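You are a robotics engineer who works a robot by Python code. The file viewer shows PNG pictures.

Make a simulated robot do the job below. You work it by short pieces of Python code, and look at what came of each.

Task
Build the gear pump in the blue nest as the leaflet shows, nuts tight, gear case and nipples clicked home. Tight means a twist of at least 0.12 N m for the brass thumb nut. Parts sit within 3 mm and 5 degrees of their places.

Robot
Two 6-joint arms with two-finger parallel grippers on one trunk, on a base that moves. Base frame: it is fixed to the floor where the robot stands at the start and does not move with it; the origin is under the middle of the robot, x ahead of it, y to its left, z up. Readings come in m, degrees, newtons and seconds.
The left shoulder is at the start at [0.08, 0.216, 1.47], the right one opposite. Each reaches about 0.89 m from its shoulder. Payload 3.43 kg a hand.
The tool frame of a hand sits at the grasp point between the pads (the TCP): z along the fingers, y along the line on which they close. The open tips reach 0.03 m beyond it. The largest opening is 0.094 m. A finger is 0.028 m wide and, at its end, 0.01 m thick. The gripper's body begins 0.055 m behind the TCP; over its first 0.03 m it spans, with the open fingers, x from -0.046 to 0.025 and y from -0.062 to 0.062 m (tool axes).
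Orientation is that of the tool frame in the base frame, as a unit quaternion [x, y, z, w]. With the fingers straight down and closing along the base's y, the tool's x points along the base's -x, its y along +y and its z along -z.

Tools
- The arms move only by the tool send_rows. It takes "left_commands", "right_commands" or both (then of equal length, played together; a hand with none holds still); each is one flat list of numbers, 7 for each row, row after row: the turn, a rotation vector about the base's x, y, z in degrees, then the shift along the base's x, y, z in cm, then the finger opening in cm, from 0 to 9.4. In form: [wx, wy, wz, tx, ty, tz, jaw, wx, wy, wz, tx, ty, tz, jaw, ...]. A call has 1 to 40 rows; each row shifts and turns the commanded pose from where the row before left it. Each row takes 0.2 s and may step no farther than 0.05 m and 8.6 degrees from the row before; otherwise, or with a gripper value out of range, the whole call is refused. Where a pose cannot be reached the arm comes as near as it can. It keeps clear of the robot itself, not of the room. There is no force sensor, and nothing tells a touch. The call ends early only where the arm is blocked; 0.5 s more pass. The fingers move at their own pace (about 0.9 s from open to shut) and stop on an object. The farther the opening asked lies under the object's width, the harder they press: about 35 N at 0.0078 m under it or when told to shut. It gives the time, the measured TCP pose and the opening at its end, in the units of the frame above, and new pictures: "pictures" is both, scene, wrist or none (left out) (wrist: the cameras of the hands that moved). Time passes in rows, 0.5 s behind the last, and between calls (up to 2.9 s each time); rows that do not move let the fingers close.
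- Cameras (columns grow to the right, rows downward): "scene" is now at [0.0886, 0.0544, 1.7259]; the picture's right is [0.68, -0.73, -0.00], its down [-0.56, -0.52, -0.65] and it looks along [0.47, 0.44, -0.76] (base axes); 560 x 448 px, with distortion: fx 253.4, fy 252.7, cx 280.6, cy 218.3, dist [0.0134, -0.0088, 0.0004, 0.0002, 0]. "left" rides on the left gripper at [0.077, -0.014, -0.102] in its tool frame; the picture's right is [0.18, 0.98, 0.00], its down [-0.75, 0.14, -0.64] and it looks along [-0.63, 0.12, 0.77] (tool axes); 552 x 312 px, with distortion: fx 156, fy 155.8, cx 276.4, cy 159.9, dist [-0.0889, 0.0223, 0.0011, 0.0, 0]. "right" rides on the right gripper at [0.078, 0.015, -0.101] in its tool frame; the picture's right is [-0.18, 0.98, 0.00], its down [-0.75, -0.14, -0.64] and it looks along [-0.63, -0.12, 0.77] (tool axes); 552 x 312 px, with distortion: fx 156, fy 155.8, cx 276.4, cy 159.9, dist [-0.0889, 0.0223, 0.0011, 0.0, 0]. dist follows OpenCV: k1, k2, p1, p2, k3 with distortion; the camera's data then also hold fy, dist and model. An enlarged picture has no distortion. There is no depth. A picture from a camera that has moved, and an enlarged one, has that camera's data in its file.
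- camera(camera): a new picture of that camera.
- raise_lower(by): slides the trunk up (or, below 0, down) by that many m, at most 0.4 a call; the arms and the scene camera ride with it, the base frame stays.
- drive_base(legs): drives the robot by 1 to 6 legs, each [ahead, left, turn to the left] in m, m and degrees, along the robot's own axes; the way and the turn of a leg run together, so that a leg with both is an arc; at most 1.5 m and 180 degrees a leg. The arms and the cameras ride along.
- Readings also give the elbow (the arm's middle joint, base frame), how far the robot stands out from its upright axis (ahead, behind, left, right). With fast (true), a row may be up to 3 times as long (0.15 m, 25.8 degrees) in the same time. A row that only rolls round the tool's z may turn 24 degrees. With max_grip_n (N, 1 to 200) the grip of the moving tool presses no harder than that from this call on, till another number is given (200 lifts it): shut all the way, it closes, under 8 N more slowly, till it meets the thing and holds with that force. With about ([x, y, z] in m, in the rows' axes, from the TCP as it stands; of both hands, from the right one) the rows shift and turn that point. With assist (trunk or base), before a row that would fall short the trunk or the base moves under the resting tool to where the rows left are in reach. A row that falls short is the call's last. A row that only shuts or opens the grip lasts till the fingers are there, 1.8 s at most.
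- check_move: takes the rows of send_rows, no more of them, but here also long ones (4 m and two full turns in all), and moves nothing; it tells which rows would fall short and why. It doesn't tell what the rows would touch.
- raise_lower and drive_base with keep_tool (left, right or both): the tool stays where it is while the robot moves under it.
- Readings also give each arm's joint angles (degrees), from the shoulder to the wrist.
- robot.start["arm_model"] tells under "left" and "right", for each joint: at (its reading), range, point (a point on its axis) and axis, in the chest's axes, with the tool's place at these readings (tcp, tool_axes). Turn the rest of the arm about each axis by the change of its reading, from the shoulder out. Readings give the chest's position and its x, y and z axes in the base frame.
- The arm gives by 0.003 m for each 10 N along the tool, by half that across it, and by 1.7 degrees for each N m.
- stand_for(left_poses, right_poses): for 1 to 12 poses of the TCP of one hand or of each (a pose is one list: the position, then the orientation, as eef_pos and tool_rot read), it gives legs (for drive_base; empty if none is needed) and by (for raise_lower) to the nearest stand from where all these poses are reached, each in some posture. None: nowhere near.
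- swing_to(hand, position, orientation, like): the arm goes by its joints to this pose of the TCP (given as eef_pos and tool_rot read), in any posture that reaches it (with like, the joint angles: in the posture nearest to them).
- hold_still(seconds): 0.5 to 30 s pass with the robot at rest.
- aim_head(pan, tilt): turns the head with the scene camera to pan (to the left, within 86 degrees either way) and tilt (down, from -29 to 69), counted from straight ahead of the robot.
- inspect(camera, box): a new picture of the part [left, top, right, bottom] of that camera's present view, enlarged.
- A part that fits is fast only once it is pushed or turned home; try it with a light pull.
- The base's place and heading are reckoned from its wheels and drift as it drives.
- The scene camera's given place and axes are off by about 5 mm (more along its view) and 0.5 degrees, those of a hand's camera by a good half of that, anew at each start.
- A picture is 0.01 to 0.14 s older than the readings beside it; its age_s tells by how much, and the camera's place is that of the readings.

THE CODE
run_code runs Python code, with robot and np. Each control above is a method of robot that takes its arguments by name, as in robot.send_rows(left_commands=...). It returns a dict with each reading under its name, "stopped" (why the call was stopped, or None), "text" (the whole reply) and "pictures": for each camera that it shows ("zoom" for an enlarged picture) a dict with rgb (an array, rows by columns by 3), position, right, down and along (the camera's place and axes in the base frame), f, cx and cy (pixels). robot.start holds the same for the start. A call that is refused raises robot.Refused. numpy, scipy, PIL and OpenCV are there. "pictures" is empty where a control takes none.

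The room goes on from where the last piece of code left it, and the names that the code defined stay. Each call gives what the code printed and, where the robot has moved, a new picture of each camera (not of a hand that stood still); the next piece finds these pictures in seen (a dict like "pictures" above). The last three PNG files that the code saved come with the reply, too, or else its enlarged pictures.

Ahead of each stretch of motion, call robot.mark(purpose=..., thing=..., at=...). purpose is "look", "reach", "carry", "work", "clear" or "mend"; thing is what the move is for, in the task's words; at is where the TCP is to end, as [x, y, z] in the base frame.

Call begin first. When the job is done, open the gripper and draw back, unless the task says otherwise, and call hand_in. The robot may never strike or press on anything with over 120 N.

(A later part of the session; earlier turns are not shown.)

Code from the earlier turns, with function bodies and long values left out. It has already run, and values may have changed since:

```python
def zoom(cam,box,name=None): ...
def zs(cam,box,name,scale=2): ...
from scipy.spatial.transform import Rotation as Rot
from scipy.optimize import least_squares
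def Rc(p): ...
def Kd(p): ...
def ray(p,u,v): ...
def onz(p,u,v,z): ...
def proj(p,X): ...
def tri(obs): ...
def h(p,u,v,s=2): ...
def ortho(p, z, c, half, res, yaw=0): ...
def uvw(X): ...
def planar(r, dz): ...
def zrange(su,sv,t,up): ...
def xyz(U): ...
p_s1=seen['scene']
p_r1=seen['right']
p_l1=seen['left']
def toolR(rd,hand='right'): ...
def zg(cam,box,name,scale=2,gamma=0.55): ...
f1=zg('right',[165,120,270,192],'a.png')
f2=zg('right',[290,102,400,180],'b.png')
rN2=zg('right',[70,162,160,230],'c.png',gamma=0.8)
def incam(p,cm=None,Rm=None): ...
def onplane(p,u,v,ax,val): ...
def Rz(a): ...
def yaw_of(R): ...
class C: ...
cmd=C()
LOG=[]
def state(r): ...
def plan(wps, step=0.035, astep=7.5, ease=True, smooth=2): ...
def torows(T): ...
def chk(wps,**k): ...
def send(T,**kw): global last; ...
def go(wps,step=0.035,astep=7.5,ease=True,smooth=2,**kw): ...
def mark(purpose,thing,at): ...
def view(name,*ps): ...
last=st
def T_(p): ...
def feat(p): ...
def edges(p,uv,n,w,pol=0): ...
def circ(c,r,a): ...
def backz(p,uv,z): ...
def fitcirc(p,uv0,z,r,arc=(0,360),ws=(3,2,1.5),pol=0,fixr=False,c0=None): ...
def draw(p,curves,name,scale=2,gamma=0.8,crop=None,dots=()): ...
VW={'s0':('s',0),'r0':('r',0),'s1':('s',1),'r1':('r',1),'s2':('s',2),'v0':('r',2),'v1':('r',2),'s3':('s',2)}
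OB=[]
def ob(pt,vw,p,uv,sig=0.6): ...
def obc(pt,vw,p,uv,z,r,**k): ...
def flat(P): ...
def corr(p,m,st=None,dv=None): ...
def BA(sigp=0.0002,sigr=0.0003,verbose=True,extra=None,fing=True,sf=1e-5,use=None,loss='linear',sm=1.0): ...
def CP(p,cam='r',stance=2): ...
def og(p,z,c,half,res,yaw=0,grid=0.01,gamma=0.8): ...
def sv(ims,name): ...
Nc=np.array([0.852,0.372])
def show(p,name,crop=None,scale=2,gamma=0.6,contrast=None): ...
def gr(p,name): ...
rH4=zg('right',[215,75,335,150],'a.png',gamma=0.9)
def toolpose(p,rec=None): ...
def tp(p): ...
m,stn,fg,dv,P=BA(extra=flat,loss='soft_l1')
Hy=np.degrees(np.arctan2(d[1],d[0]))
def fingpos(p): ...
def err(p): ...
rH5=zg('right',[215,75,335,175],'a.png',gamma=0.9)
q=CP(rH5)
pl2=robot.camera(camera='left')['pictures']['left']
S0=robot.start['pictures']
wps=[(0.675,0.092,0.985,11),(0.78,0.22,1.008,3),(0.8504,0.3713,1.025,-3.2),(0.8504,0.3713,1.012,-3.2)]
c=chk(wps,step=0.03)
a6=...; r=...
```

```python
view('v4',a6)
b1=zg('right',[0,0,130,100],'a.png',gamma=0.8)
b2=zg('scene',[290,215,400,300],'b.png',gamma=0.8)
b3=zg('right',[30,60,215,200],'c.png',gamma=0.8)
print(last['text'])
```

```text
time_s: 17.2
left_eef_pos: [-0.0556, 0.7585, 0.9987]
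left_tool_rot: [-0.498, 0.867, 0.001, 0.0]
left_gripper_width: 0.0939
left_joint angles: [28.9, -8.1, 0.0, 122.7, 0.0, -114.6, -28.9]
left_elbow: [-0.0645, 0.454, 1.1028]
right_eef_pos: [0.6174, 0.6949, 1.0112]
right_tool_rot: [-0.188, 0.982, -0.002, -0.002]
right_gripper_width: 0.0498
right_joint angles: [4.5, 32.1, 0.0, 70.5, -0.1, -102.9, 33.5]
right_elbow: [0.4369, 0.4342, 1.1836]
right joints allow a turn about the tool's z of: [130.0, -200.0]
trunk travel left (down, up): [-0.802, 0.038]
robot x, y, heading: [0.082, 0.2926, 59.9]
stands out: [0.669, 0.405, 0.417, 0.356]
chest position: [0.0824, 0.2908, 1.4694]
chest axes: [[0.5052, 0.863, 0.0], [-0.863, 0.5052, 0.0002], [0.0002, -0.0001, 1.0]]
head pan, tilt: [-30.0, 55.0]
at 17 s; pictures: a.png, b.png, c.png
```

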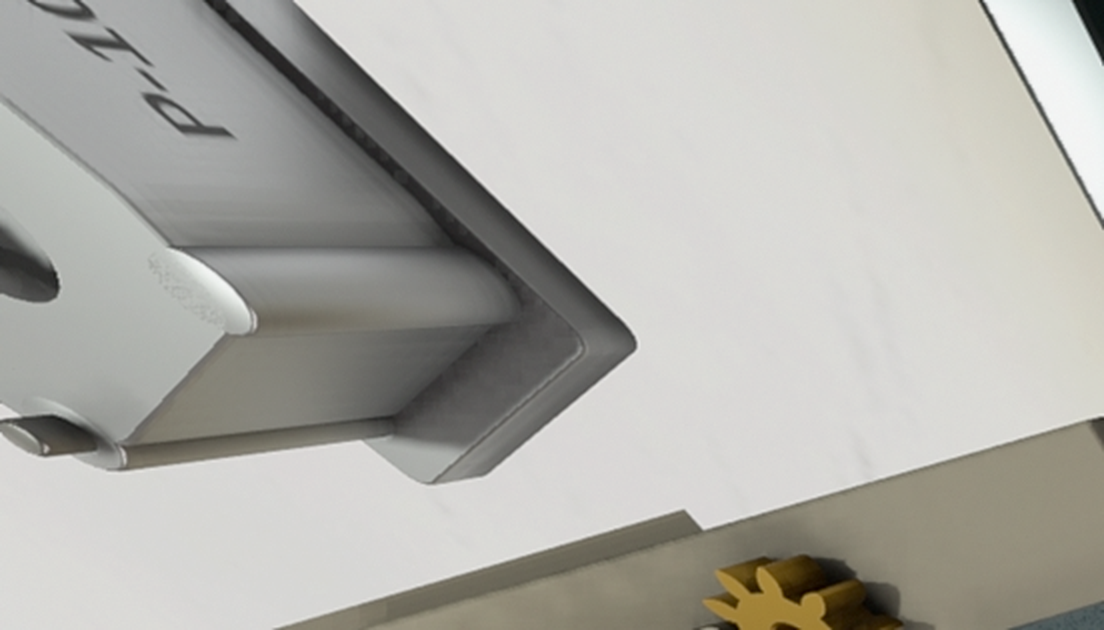

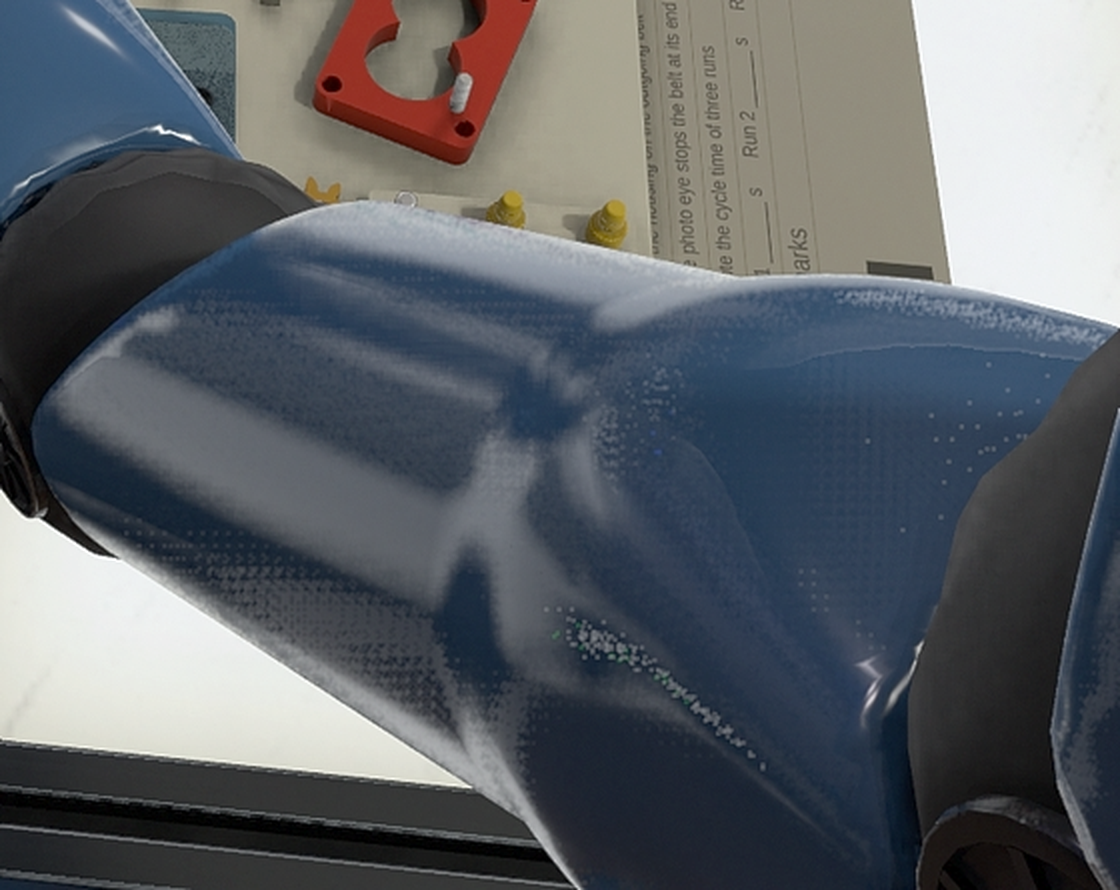

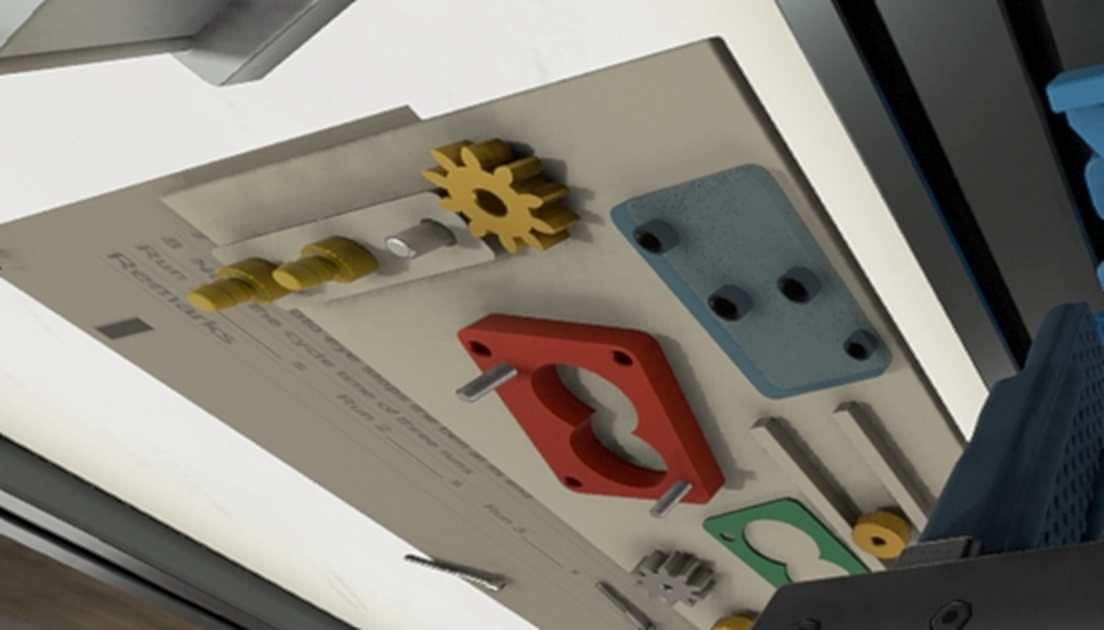

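```python
def IC(p): return corr(incam(p),m['r'])
print('grasp pic: finger features at z=0.03/0.0:')
for nm,p,uvs in [('open',f2,[(351,84),(568,175),(507,174)]),('open',f1,[(603,80),(391,246),(457,217)]),('grasp',rH5,[(757,245),(895,323),(851,321),(166,444),(209,427)]),('w=49.8',a6,[(651,348),(743,404),(718,401),(417,391),(323,470),(347,461)])]:
    for uv in uvs: print(nm,uv,onplane(*h(IC(p),*uv),0,0.0147))
q=CP(b1)
print('colFL',onz(*h(q,203,290),0.9293),'was',P['cFL'],'pinFR',onz(*h(q,20,437),0.9352),'was',P['pFR'])
print(onz(*h(q,585,348),0.889))
```

```text
grasp pic: finger features at z=0.03/0.0:
open (351, 84) [0.0147 0.0472 0.0301]
open (568, 175) [0.0147 0.0611 0.0017]
open (507, 174) [0.0147 0.0561 0.0038]
open (603, 80) [ 0.0147 -0.0469  0.0299]
open (391, 246) [ 0.0147 -0.0607  0.0013]
open (457, 217) [ 0.0147 -0.0551  0.0048]
grasp (757, 245) [0.0147 0.0351 0.0298]
grasp (895, 323) [0.0147 0.0471 0.0014]
grasp (851, 321) [0.0147 0.0424 0.0036]
grasp (166, 444) [ 0.0147 -0.0471  0.0016]
grasp (209, 427) [ 0.0147 -0.0418  0.0041]
w=49.8 (651, 348) [0.0147 0.026  0.0296]
w=49.8 (743, 404) [0.0147 0.0388 0.0008]
w=49.8 (718, 401) [0.0147 0.035  0.0032]
w=49.8 (417, 391) [ 0.0147 -0.0252  0.0291]
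w=49.8 (323, 470) [ 0.0147 -0.0393  0.0022]
w=49.8 (347, 461) [ 0.0147 -0.0349  0.0041]
colFL [0.7197 0.1359 0.9293] was [0.6987 0.1199 0.9294] pinFR [0.7282 0.0847 0.9352] was [0.7088 0.0694 0.9351]
[0.7327 0.1445 0.889 ]
at 17 s; pictures: none, as the robot has not moved
```

```python
sav=(cmd.p.copy(),cmd.yaw,cmd.jaw)
Tprev=LOG[-2][1]; cmd.p=Tprev[:3].copy(); cmd.yaw=Tprev[3]; cmd.jaw=Tprev[4]
T=plan(wps,step=0.03)
for t in T: print(t[:4],repr(float(t[4])))
cmd.p,cmd.yaw,cmd.jaw=sav
print(LOG[-2][0]['text'])
```

```text
[ 0.6723  0.0898  0.9304 11.0583] 5.0
[ 0.6731  0.0905  0.946  11.0416] 5.0
[ 0.6761  0.0935  0.9739 10.8869] 5.0
[0.6908 0.1112 0.9885 9.7985] 5.0
[0.7086 0.133  0.9924 8.4371] 5.0
[0.7265 0.1548 0.9963 7.0758] 5.0
[0.7444 0.1766 1.0002 5.7145] 5.0
[0.7622 0.1984 1.0041 4.3542] 5.0
[0.7786 0.2213 1.0078 3.0679] 5.0
[0.7921 0.2461 1.0109 1.9314] 5.0
[0.8041 0.2718 1.0138 0.8793] 5.0
[ 0.816   0.2974  1.0167 -0.172 ] 5.0
[ 0.828   0.3231  1.0196 -1.2233] 5.0
[ 0.8399  0.3487  1.0225 -2.2746] 5.0
[ 0.8494  0.3692  1.024  -3.1137] 5.0
[ 0.8504  0.3713  1.012  -3.2   ] 5.0
time_s: 13.7
left_eef_pos: [-0.0557, 0.7586, 0.9987]
left_tool_rot: [-0.498, 0.867, 0.001, 0.0]
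left_gripper_width: 0.0939
left_joint angles: [28.9, -8.1, 0.0, 122.7, 0.0, -114.6, -28.9]
left_elbow: [-0.0645, 0.454, 1.1028]
right_eef_pos: [0.5743, 0.3624, 0.9293]
right_tool_rot: [-0.307, 0.952, 0.0, 0.0]
right_gripper_width: 0.0666
right_joint angles: [36.7, -10.6, 0.0, 112.4, 0.0, -101.8, -12.7]
right_elbow: [0.282, 0.2375, 1.1088]
right joints allow a turn about the tool's z of: [180.0, -160.0]
trunk travel left (down, up): [-0.802, 0.038]
robot x, y, heading: [0.082, 0.2926, 59.9]
stands out: [0.387, 0.405, 0.418, 0.442]
chest position: [0.0823, 0.291, 1.4694]
chest axes: [[0.5052, 0.863, -0.0001], [-0.863, 0.5052, 0.0], [0.0001, 0.0001, 1.0]]
head pan, tilt: [-30.0, 55.1]
at 17 s; pictures: none, as the robot has not moved
```

```python
for r_,t_ in LOG: print(r_['time_s'],r_['right_gripper_width'])
n5=zg('right',[225,60,325,170],'a.png',gamma=0.7)
t5=zg('right',[40,82,140,135],'b.png',gamma=0.8)
t6=zg('right',[100,90,205,200],'c.png',gamma=0.8)
```

```text
10.1 0.0942
11.9 0.0942
13.0 0.0759
13.7 0.0666
17.2 0.0498
at 17 s; pictures: a.png, b.png, c.png
```

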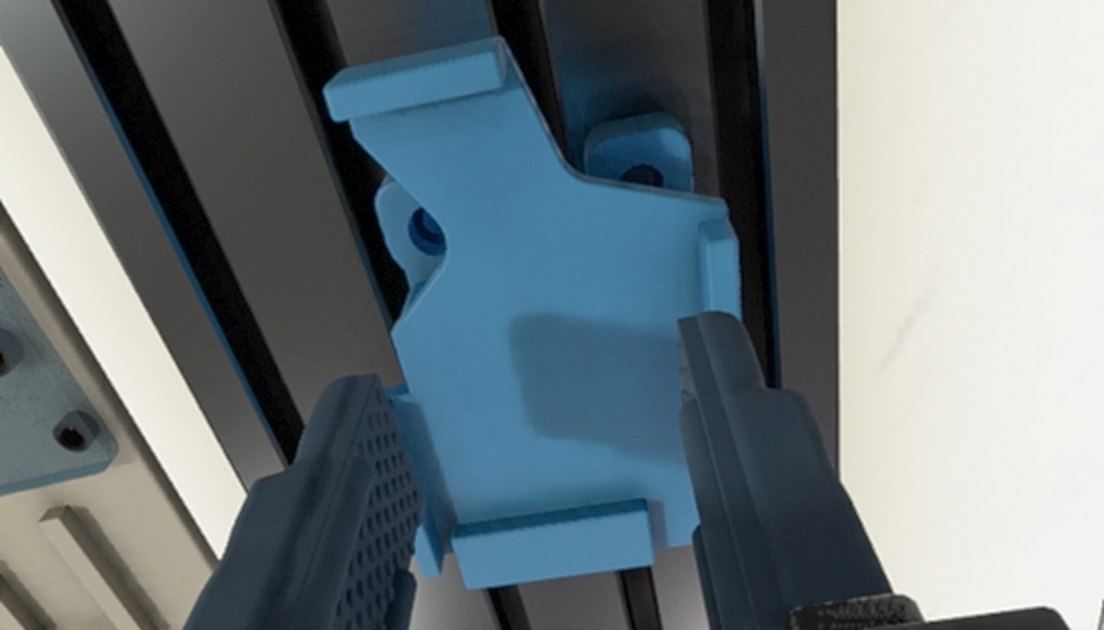

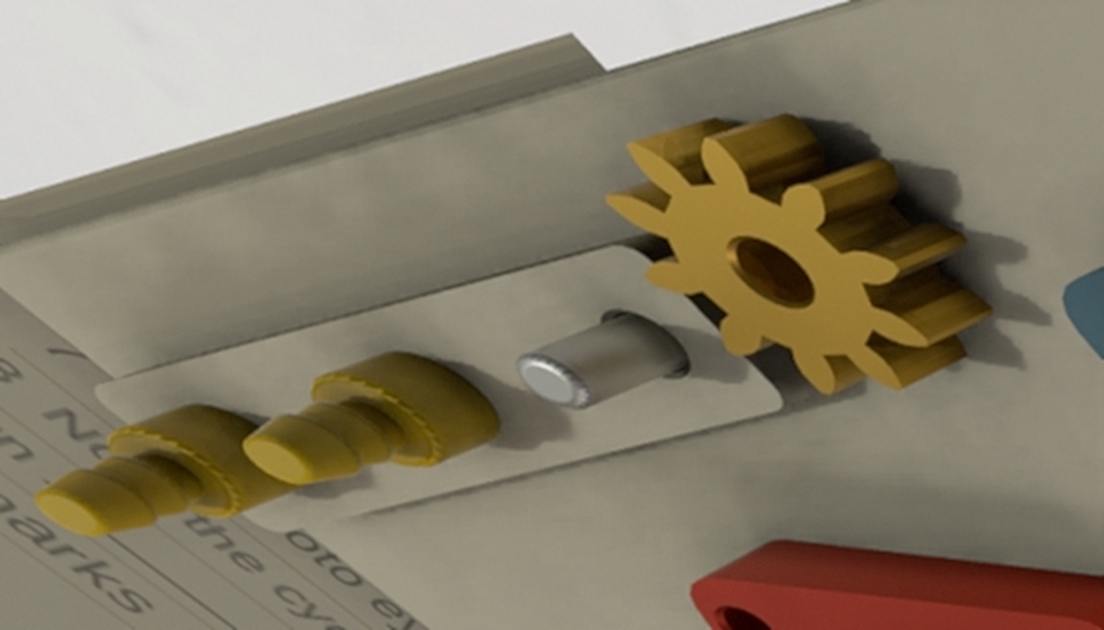

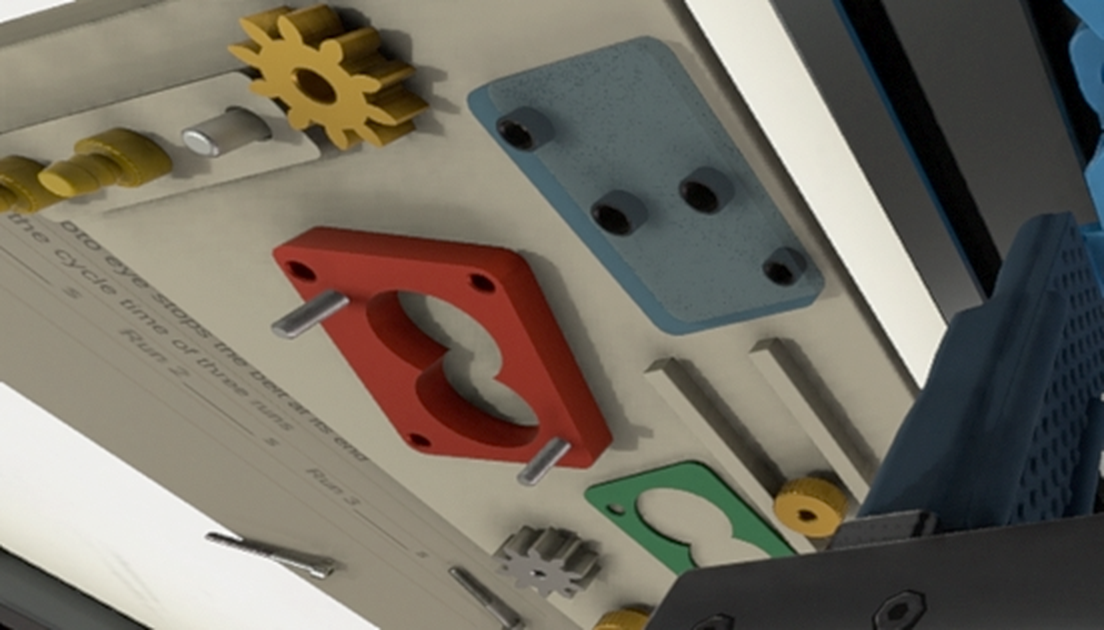

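```python
VW['v4']=('r',2)
for k,uv in dict(bg=(770,270),shaft=(548,380),nip1=(278,458),nip2=(69,513)).items(): ob(k,'v4',t5,uv,0.8)
for k,uv in dict(cNR=(515,135),cR=(611,218),cL=(699,196),cFLh=(779,272),rNR=(300,270),rNL=(480,283),rFR=(420,440),gNR=(616,509),sg=(539,573),n1=(807,515)).items(): ob(k,'v4',t6,uv,0.5)
ob('trNL','v4',b3,(719,38),1.0)
for k,uv in dict(fLO=(499,54),fLI=(504,89),fRO=(323,90),fRI=(334,122),fLOb=(501,36),floorNL=(725,203),floorR=(391,333),l1NI=(709,238),l1NO=(737,238),blkNL=(648,512),blkNR=(452,539),blkFL=(654,564),blkNLb=(645,499),rFI=(441,574)).items(): ob('N'+k,'v4',n5,uv,1.0)
OB[:]=[o for o in OB if not(o[0]=='NfRO' and o[1] in('v2',))]
m,stn,fg,dv,P=BA(sigp=0.0005,sigr=0.001,extra=flat,loss='soft_l1')
for k,v in P.items():
    if k[0]=='N': print(k,v,np.round(Rz(3.2)[:2,:2]@(v[:2]-Nc)*1000,1))
    else: print(k,v)
```

```text
cost 124.44472134359728 339 4
scene [ 0.0046  0.0033 -0.0059 -0.0051 -0.0019  0.0069 -0.    ] [0.0014 0.0018 0.0013 0.0018 0.0016 0.0014 0.    ]
right [ 0.003   0.0027  0.0004 -0.0035  0.0031  0.0026  0.    ] [0.0003 0.0009 0.0008 0.0017 0.0011 0.0011 0.    ]
cam in tool [ 0.0748  0.0171 -0.1021]
{0: array([ 0.0019, -0.0018, -0.0228]), 1: array([ 0.,  0., -0.]), 2: None} [0.0009 0.0137 0.03  ] [0.0011 0.0003 0.0004]
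r0 [ 0.0004  0.0001 -0.      0.0006  0.0006 -0.0003]
s0 [-0.0004 -0.0001  0.0003  0.0004  0.0001  0.0001]
s2 [ 0.0003 -0.0001 -0.0004 -0.0003  0.0002  0.0001]
s3 [ 0.      0.      0.     -0.     -0.0002 -0.0001]
v0 [-0.0001 -0.0001  0.0001 -0.0005  0.0005  0.0003]
v1 [-0.0001  0.0005  0.0008  0.0004 -0.0008  0.0004]
v2 [-0.0001 -0.0002 -0.0001  0.0003 -0.0006  0.0002]
v4 [ 0.     -0.0001 -0.0007  0.0001 -0.0001 -0.001 ]
  big pNR s0 [0.7086 1.9067]
  big pNL r0 [-0.2577  1.8763]
  big trNL s0 [-0.2824  2.2409]
  big nip1 r0 [-0.5016  1.7963]
  big trNL v1 [-0.109   2.0543]
  big Nl2NI v0 [-0.0716  2.3721]
  big NfLI v4 [-0.4523 -2.8389]
NblkFL [0.9146 0.3852 0.9467] [61.7 16.7]
NblkNL [0.899  0.3864 0.9461] [46.2 17. ]
NblkNLb [0.8993 0.3864 0.9405] [46.4 17.1]
NblkNR [0.8963 0.3375 0.9462] [ 46.2 -32. ]
NblkNRb [0.8961 0.3379 0.9409] [ 46.  -31.6]
NfLI [0.8029 0.3783 0.9518] [-49.4   3.5]
NfLO [0.7987 0.3784 0.9515] [-53.6   3.4]
NfLOb [0.7982 0.3785 0.9365] [-54.1   3.4]
NfRI [0.8015 0.3487 0.9517] [-49.2 -26. ]
NfRO [0.797  0.349  0.9515] [-53.7 -26.1]
NfROb [0.7964 0.3491 0.9363] [-54.2 -26. ]
NfloorFL [0.9157 0.4085 0.9411] [61.5 40. ]
NfloorNL [0.8348 0.4133 0.9406] [-19.5  40.2]
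NfloorR [0.8445 0.3409 0.9402] [ -5.8 -31.5]
NhL [0.8363 0.3986 0.9126] [-17.1  25.7]
NhR [0.8336 0.3501 0.9124] [-17.2 -22.8]
Nl1FI [0.862  0.4067 0.9526] [ 8.  35.2]
Nl1FO [0.8622 0.4115 0.9525] [ 8. 40.]
Nl1NI [0.8365 0.4084 0.953 ] [-17.5  35.5]
Nl1NIb [0.8363 0.4084 0.9415] [-17.7  35.5]
Nl1NO [0.8372 0.4131 0.9525] [-17.   40.2]
Nl2FI [0.8975 0.4043 0.9549] [43.6 34.8]
Nl2FO [0.8978 0.4091 0.9548] [43.7 39.6]
Nl2NI [0.8667 0.4066 0.9547] [12.7 35.4]
Nl2NO [0.8672 0.4112 0.9543] [13. 40.]
NrFI [0.9033 0.3328 0.9497] [ 53.4 -36.3]
NrFO [0.9035 0.3283 0.9493] [ 53.9 -40.8]
NrNI [0.8587 0.3354 0.9496] [  8.8 -36.2]
NrNO [0.8585 0.3314 0.9494] [  8.8 -40.2]
bg [0.7909 0.1416 0.8983]
bore [0.6851 0.0933 0.929 ]
bush [0.9967 0.2121 0.8939]
cFL [0.6992 0.1199 0.9291]
cFLh [0.8705 0.2231 0.8938]
cL [0.8426 0.2156 0.894 ]
cNR [0.8147 0.1784 0.894 ]
cR [0.8427 0.1854 0.8939]
gFL [1.007  0.1362 0.8884]
gNR [0.9549 0.0885 0.8883]
hL [0.662  0.1061 0.9291]
hR [0.6858 0.0688 0.929 ]
lug [0.6151 0.1205 0.889 ]
n1 [0.966  0.1737 0.9   ]
n2 [1.021  0.0433 0.9003]
nip1 [0.794  0.0734 0.9154]
nip2 [0.7933 0.0362 0.9154]
pFR [0.7094 0.0693 0.9347]
pNL [0.627  0.1065 0.9354]
pNR [0.6401 0.0556 0.9352]
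rFR [0.8996 0.0599 0.8984]
rNL [0.8504 0.1355 0.8986]
rNR [0.834  0.0858 0.8987]
sb [0.6555 0.0874 0.9293]
sg [0.9735 0.042  0.8978]
shaft [0.7949 0.1102 0.9082]
st [0.6556 0.0874 0.9439]
trFR [1.0453 0.0094 0.8823]
trNL [0.7689 0.2367 0.8821]
at 17 s; pictures: none, as the robot has not moved
```

```python
def plan_r(*a,**k):
    T=plan(*a,**k); T[:,4]=np.round(T[:,4],2); return T
def go(wps,step=0.035,astep=7.5,ease=True,smooth=2,**kw): return send(plan_r(wps,step,astep,ease,smooth),**kw)
HM={k:np.r_[Rz(-Hy)[:2,:2]@(P[k][:2]-(P['pNL'][:2]+P['pFR'][:2])/2),P[k][2]-0.9291] for k in ('pNL','pNR','pFR','bore','sb','st','hL','hR','lug','cFL')}
print(HM)
mark('mend','pump housing',(0.691,0.105,0.93))
wps=[(0.78,0.24,1.005,3,8.0),(0.693,0.112,0.988,9.4,9.2),(0.692,0.105,0.968,9.4,9.2)]
c=chk(wps)
if 'every row' in c['text']:
    r=go(wps)
    h7=zg('right',[220,50,330,170],'a.png',gamma=0.9); print(tp(h7))
```

```text
{'pNL': array([-0.0368,  0.0262,  0.0063]), 'pNR': array([-0.0338, -0.0262,  0.0061]), 'pFR': array([ 0.0368, -0.0262,  0.0056]), 'bore': array([ 0.0176,  0.002 , -0.0001]), 'sb': array([-0.0125,  0.0019,  0.0002]), 'st': array([-0.0125,  0.002 ,  0.0148]), 'hL': array([-0.0025,  0.019 , -0.    ]), 'hR': array([ 0.0136, -0.0222, -0.0001]), 'lug': array([-0.0457,  0.0422, -0.0401]), 'cFL': array([ 0.0367,  0.0253, -0.    ])}
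every row is in reach
t=19.8 tcp [0.6925 0.1036 0.9671] yaw 9.27 tilt(-0.21,0.14) w=0.0903 J=[34.0, -6.6, 0.0, 115.4, 0.2, -109.0, -8.3] chest z 1.4694 | cmd [0.692 0.105 0.968] yaw 9.40
tool(cam) [0.6919 0.1034 0.9671] yaw 9.37 tilt (-0.22,0.07)
at 20 s; pictures: scene, right, a.png
```

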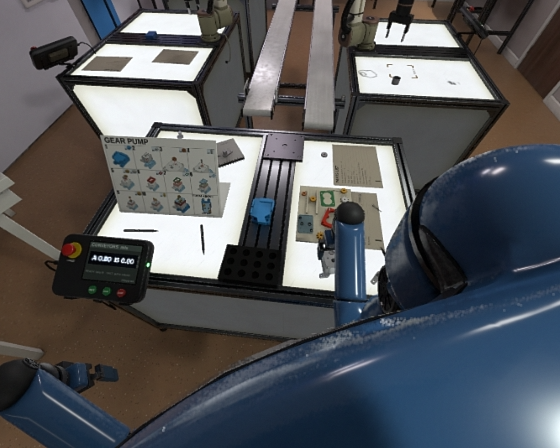

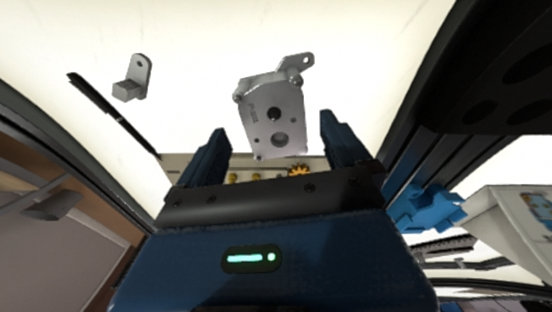

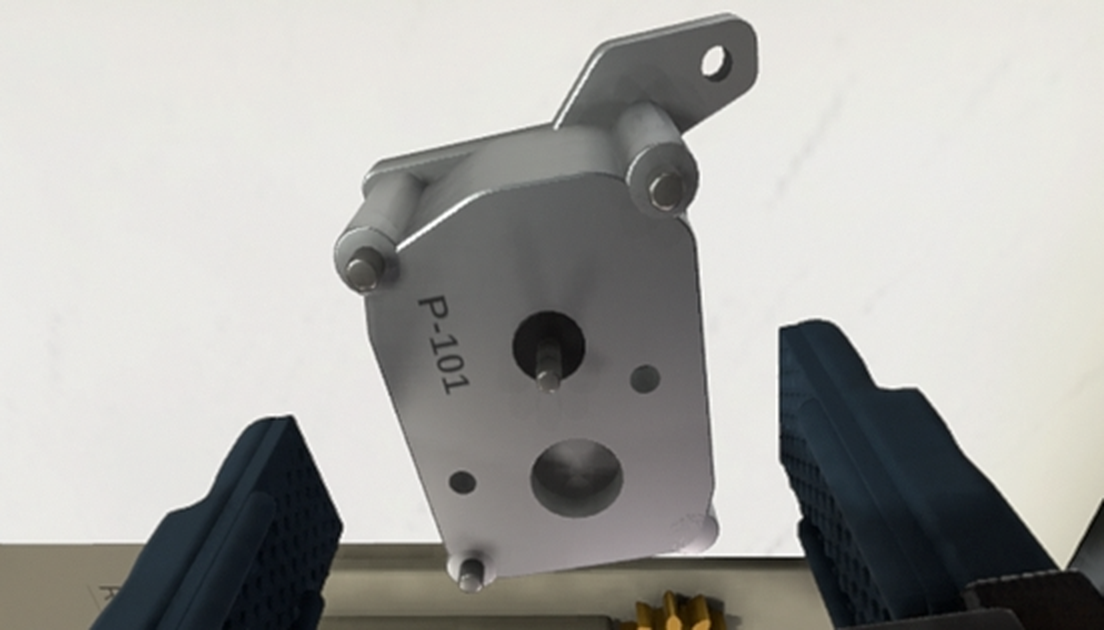

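```python
def TF(p):
    # camera in a hand frame: origin at the pads' centre line at TCP height, x ahead (=-tool x), y left (=tool y), z up
    q=IC(p); F=np.diag([-1.,1.,-1.]); o=F@(q['position']-np.array([fg[0],0,0])); R=F@Rc(q)
    q['position']=o; q['right'],q['down'],q['along']=R.T; return q
def place(M,x):
    R=Rz(x[3])
    if len(x)>4: R=Rot.from_rotvec([x[4],x[5],0],degrees=True).as_matrix()@R
    return np.atleast_2d(M)@R.T+np.array(x[:3])
def pnp(q,M,uv,x0,fixz=False):
    def f(x):
        e=(proj(q,place(M,x))-uv).ravel()
        return np.r_[e,(x[2]-x0[2])*(1e6 if fixz else 0)]
    so=least_squares(f,x0,x_scale=[1e-3]*3+[1]*(len(x0)-3)); return so.x,np.abs(so.fun).max()
HR=dict(lug=.0029,hL=.0029,hR=.0029,bore=.0099,sb=.007)
def hpose(q,x0,keys=('hL','hR','bore','sb'),ws=(8,4,2,1.5),fixz=False):
    x=np.array(x0,float)
    for it in range(2):
        uv=[]
        for k in keys:
            c=place(HM[k],x)[0]; f=fitcirc(q,None,c[2],HR[k],c0=c,ws=ws if it==0 else (2,1.5),fixr=(it==0)); uv.append(f['uv'])
        x,e=pnp(q,np.array([HM[k] for k in keys]),np.array(uv),x,fixz)
    return x,e
def hinit(q,d,x0): return pnp(q,np.array([HM[k] for k in d]),np.array([h(q,*v)[1:] for v in d.values()]),x0)[0]
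q=TF(h7); x=hinit(q,dict(hL=(645,379),hR=(462,482),bore=(576,478),sb=(548,346),lug=(716,63)),[0,0,-0.04,0]); print(x)
x,e=hpose(q,x,ws=(2,1.5)); print(x,e,'top z',0.9671+x[2])
q=TF(rH5); x5,e=hpose(q,[-0.005,0,0,0]); print('first grasp',x5,e)
q=TF(rH4); x4,e=hpose(q,[-0.001,0.002,-0.043,0]); print('v2',x4,e,0.9713+x4[2])
```

```text
[-0.0018  0.0022 -0.0384  0.5047]
[-0.002   0.0023 -0.0378  0.3538] 0.14765058319517266 top z 0.9292516453619477
first grasp [-0.0036 -0.0003 -0.0009  0.1943] 0.09580500595762942
v2 [-0.0004  0.0025 -0.0421 -0.1519] 0.08626148627917019 0.9291948501418094
at 20 s; pictures: none, as the robot has not moved
```

```python
def rel(dx,dy,dz):  # shift in the hand frame -> table target
    return cmd.p+Rz(cmd.yaw)@np.array([dx,dy,dz])
t=rel(-0.0005,0.002,-0.0378-0.0005)
go([(t[0],t[1],t[2]+0.02,9.7,8.4),(t[0],t[1],t[2],9.7,7.6)],step=0.015,smooth=1)
T=np.array([np.r_[cmd.p,cmd.yaw,cmd.jaw]]*3); T[1:,4]=0
r=send(T)
h8=zg('right',[215,75,335,175],'a.png',gamma=0.9); print(tp(h8))
x8,e=hpose(TF(h8),[-0.0015,0,0,0]); print(x8,e)
```

```text
t=20.9 tcp [0.6898 0.1084 0.9285] yaw 9.49 tilt(-0.23,0.03) w=0.0764 J=[33.5, -7.9, 0.0, 109.6, 0.1, -101.9, -8.1] chest z 1.4694 | cmd [0.6912 0.1069 0.9297] yaw 9.70
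t=21.9 tcp [0.6903 0.1067 0.9291] yaw 9.49 tilt(-0.23,0.03) w=0.0663 J=[33.5, -7.9, 0.0, 109.7, 0.1, -102.1, -8.1] chest z 1.4694 | cmd [0.6912 0.1069 0.9297] yaw 9.70
tool(cam) [0.6889 0.106  0.9297] yaw 9.64 tilt (-0.11,0.02)
[-0.0005 -0.0003 -0.0004 -0.0225] 0.15865049406221488
at 22 s; pictures: scene, right, a.png
```

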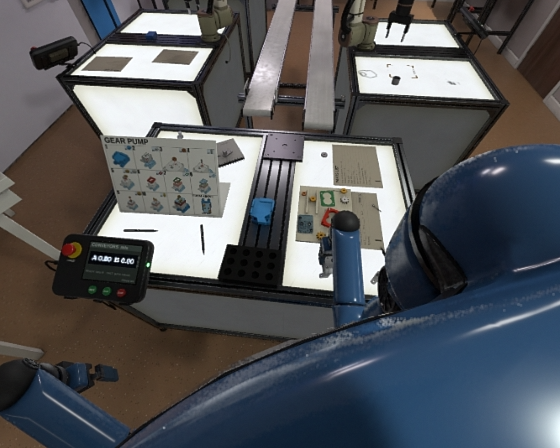

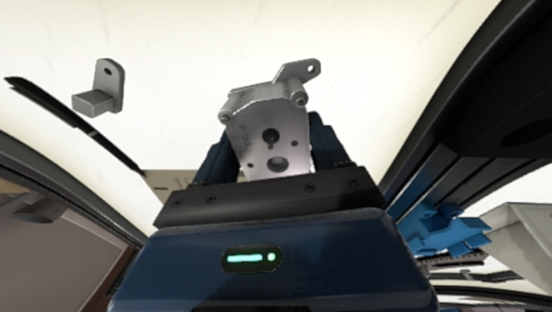

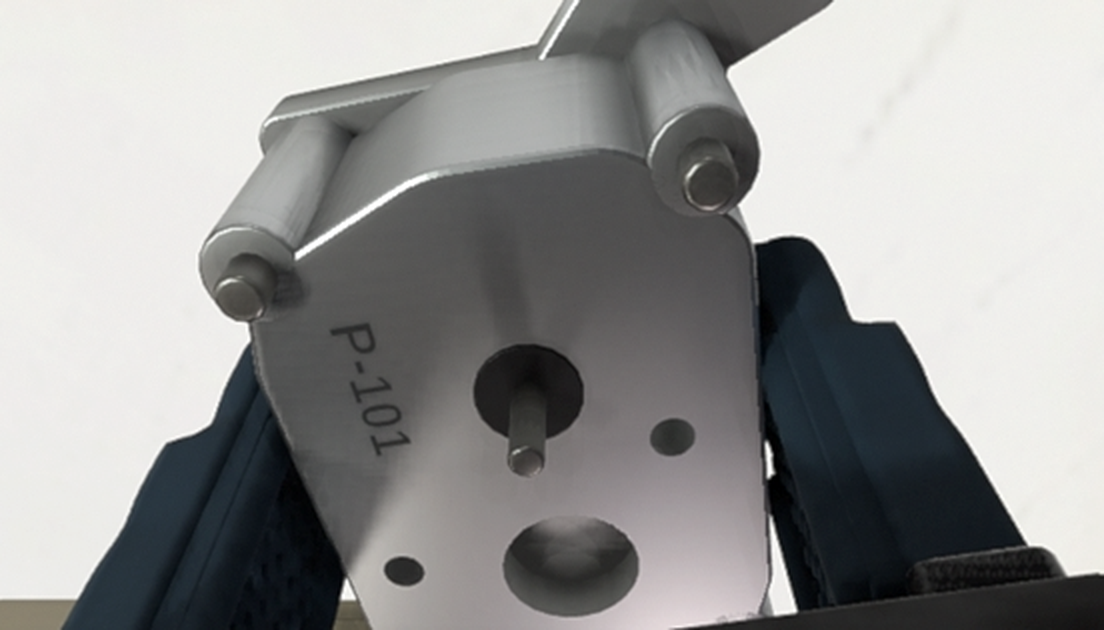

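```python
mark('carry','pump housing',(0.8504,0.3713,0.99))
r=go([(None,None,cmd.p[2]+0.008)],step=0.004)
h9=zg('right',[215,75,335,175],'a.png',gamma=0.9); print(tp(h9))
x9,e=hpose(TF(h9),np.r_[x8,0,0]); print(x9,e)
```

```text
t=23.0 tcp [0.6924 0.1077 0.9362] yaw 9.49 tilt(-0.23,0.03) w=0.0663 J=[33.5, -7.6, 0.0, 110.3, 0.1, -103.0, -8.1] chest z 1.4693 | cmd [0.6912 0.1069 0.9377] yaw 9.70
tool(cam) [0.6906 0.107  0.9354] yaw 9.76 tilt (-0.15,0.14)
[-0.0003 -0.0003 -0.0007 -0.1058 -0.1611 -0.3555] 0.0455977918119288
at 23 s; pictures: scene, right, a.png
```

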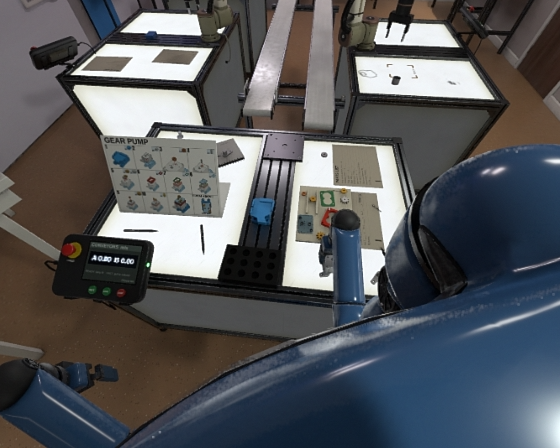

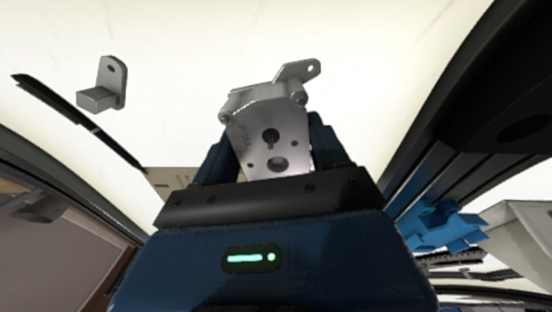

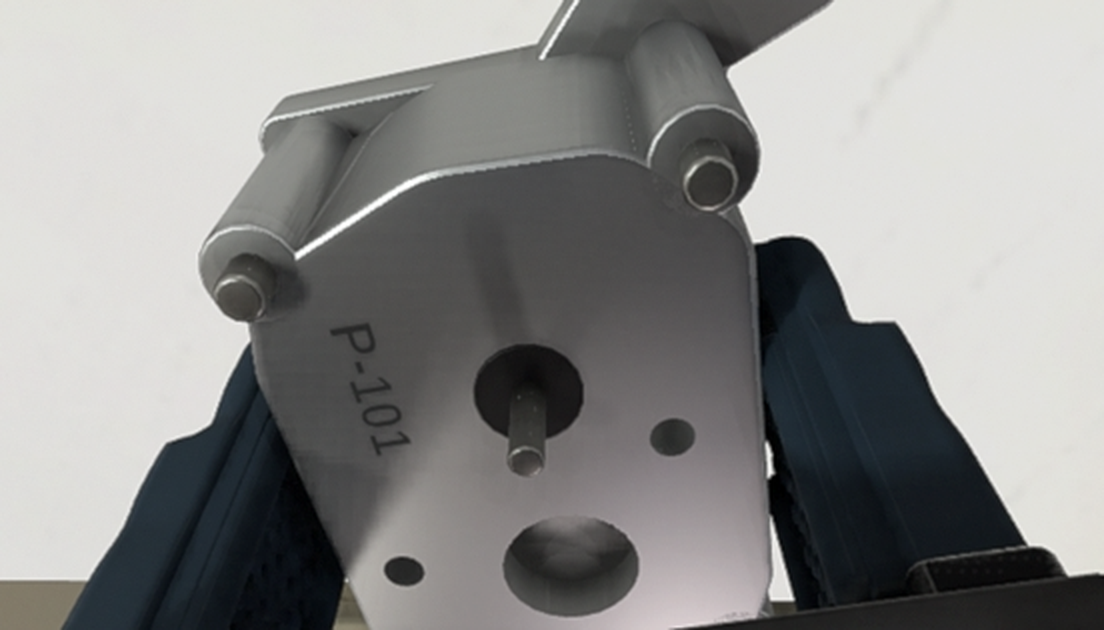

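```python
def plan_s(wps,step,acc=None,astep=7.5,smooth=2):
    # resample a path with limited change of speed per row
    D=plan(wps,step=step/20,astep=astep/20,ease=False,smooth=smooth); S=(len(D)-1)/20
    acc=0.3 if acc is None else acc
    n=1
    while True:
        k=np.arange(n); w=np.minimum(1,acc*np.minimum(k+1,n-k))
        if w.sum()>=S: break
        n+=1
    ts=np.r_[0,np.cumsum(w)]/w.sum()*(len(D)-1)
    T=np.stack([np.interp(ts,np.arange(len(D)),D[:,i]) for i in range(5)],1); T[:,4]=np.round(T[:,4],2); return T
def gs(wps,step=0.02,acc=None,astep=7.5,smooth=2,**kw): return send(plan_s(wps,step,acc,astep,smooth),**kw)
r=gs([(0.693,0.109,0.975,9),(0.712,0.135,0.985,7)],step=0.012)
h10=zg('right',[215,75,335,175],'a.png',gamma=0.9); print(tp(h10))
x10,e=hpose(TF(h10),x9); print(x10,e)
```

```text
t=25.3 tcp [0.7123 0.1348 0.9843] yaw 6.88 tilt(0.00,0.00) w=0.0663 J=[28.7, -2.7, 0.0, 114.4, -0.1, -111.7, -0.5] chest z 1.4702 | cmd [0.712 0.135 0.985] yaw 7.00
tool(cam) [0.7113 0.1348 0.9844] yaw 6.85 tilt (0.02,-0.05)
[-0.0003 -0.0003 -0.0007 -0.1226 -0.19   -0.3099] 0.0446240940089524
at 25 s; pictures: scene, right, a.png
```

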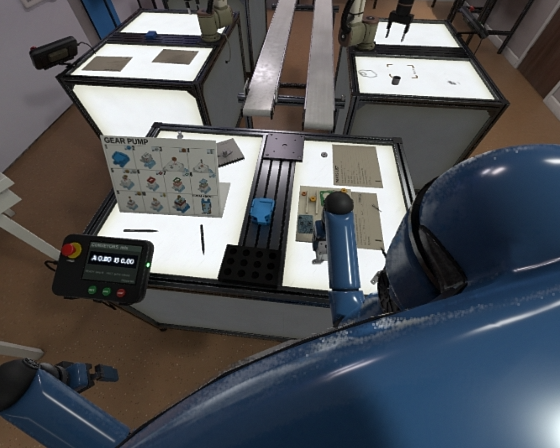

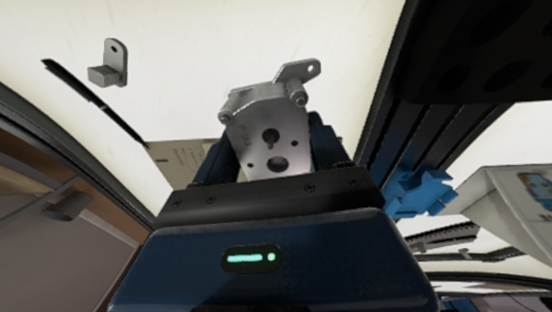

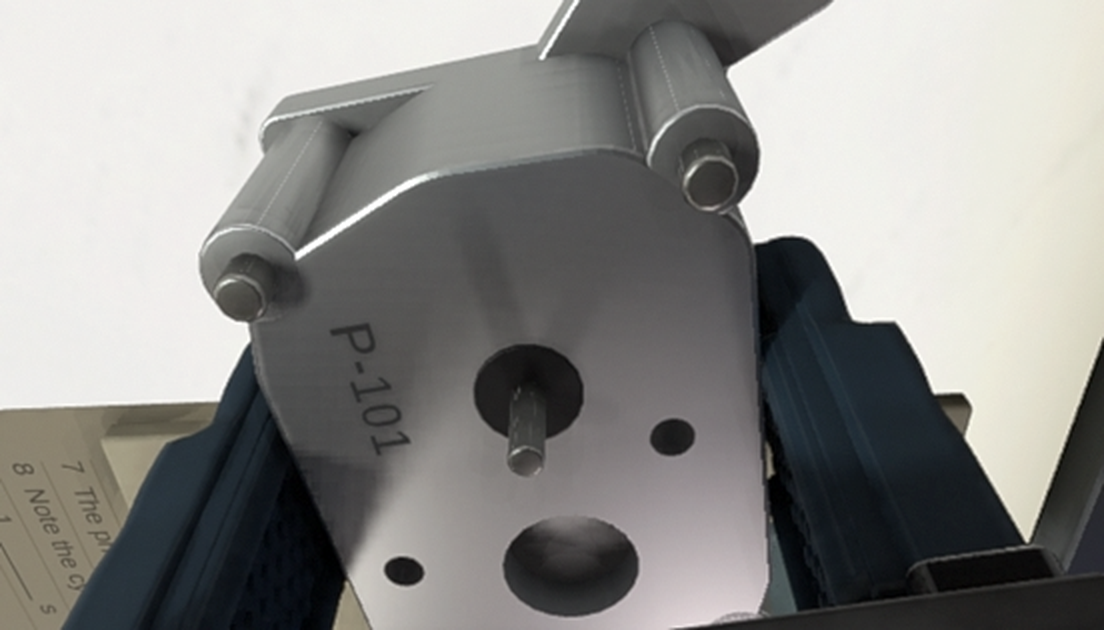

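```python
r=gs([(0.765,0.205,1.003,3),(0.8464,0.3722,1.018,-3.1),(0.8464,0.3722,1.010,-3.1)],step=0.02,smooth=1)
h11=zg('right',[205,45,345,175],'a.png',gamma=0.7); print(tp(h11))
x11,e=hpose(TF(h11),x10); print(x11,e)
s11=zg('scene',[240,188,285,230],'b.png',gamma=0.7)
```

```text
t=29.7 tcp [0.8465 0.3737 1.0098] yaw -2.91 tilt(-0.25,-0.06) w=0.0663 J=[4.1, 31.0, 0.0, 72.2, 0.1, -103.4, 33.8] chest z 1.4702 | cmd [0.8464 0.3722 1.01  ] yaw -3.10
tool(cam) [0.8448 0.3739 1.0094] yaw -2.94 tilt (-0.09,-0.05)
[-0.0002 -0.0003 -0.0008 -0.147  -0.2867 -0.3523] 0.017157126252527632
at 30 s; pictures: scene, right, a.png, b.png
```

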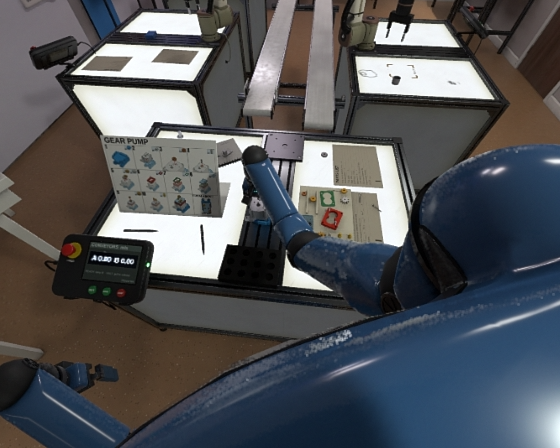

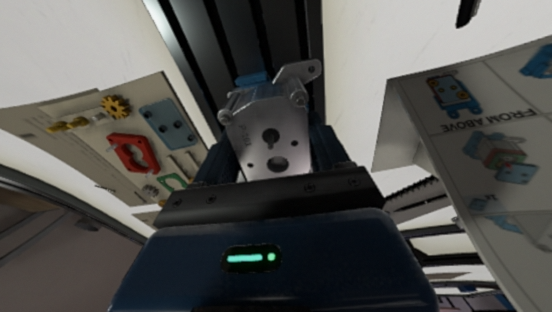

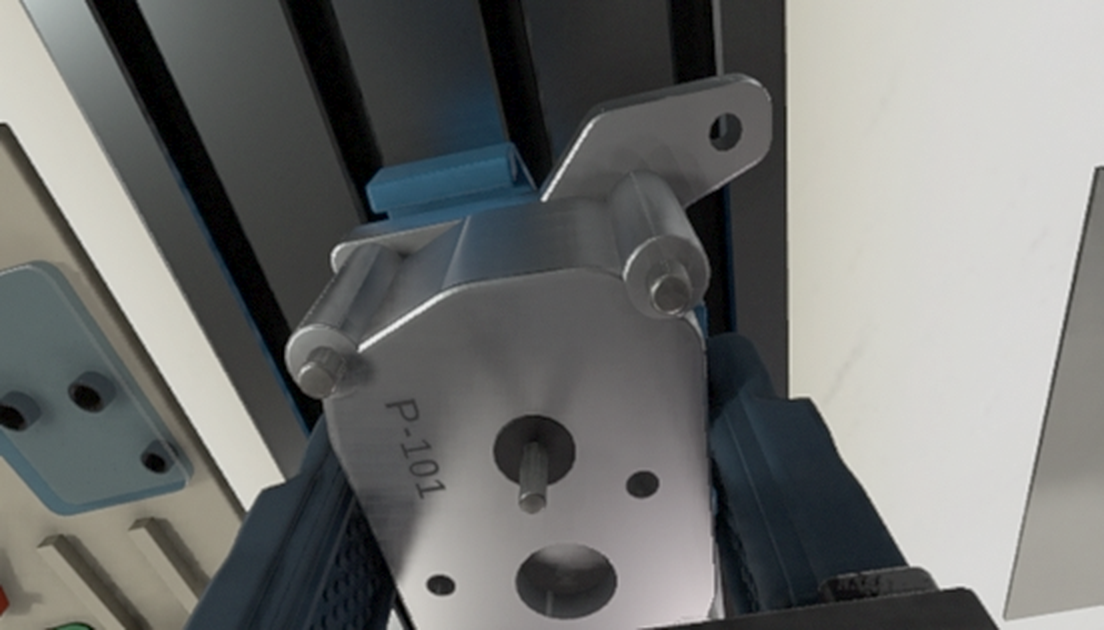

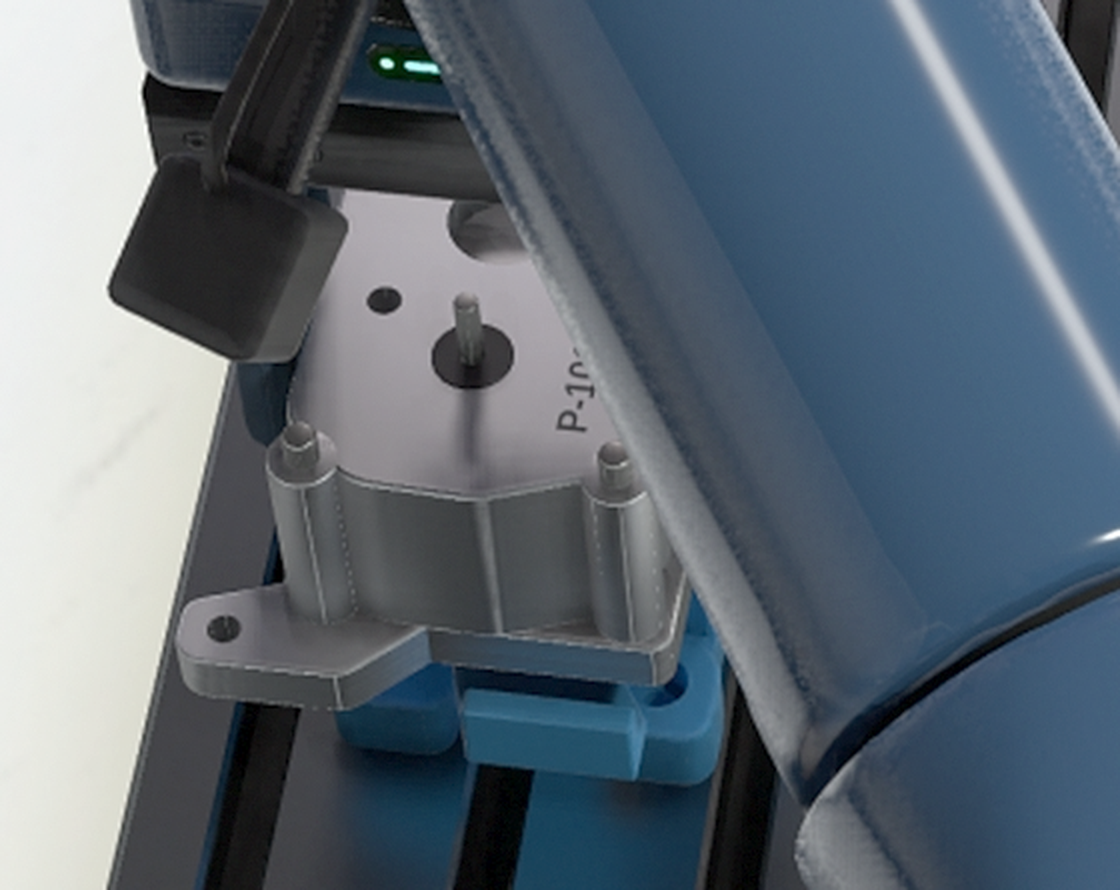

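```python
h12=zg('right',[222,55,300,100],'a.png',gamma=0.7)
q=CP(h12)
for k in ('fLO','fLI','fRO','fRI','fLOb'): print(k,proj(q,P['N'+k])*2+.5)
fw=[np.array([P['N'+k] for k in ('fLO','fLI','fRI','fRO','fLO')])]
draw(q,fw,'b.png',gamma=0.7)
qs=CP(s11,'s'); draw(qs,fw,'c.png',gamma=0.7);
```

```text
fLO [[620.9319 296.8743]]
fLI [[635.2284 361.3321]]
fRO [[230.6241 377.1877]]
fRI [[251.2955 442.9571]]
fLOb [[629.7205 248.6279]]
at 30 s; pictures: a.png, b.png, c.png
```

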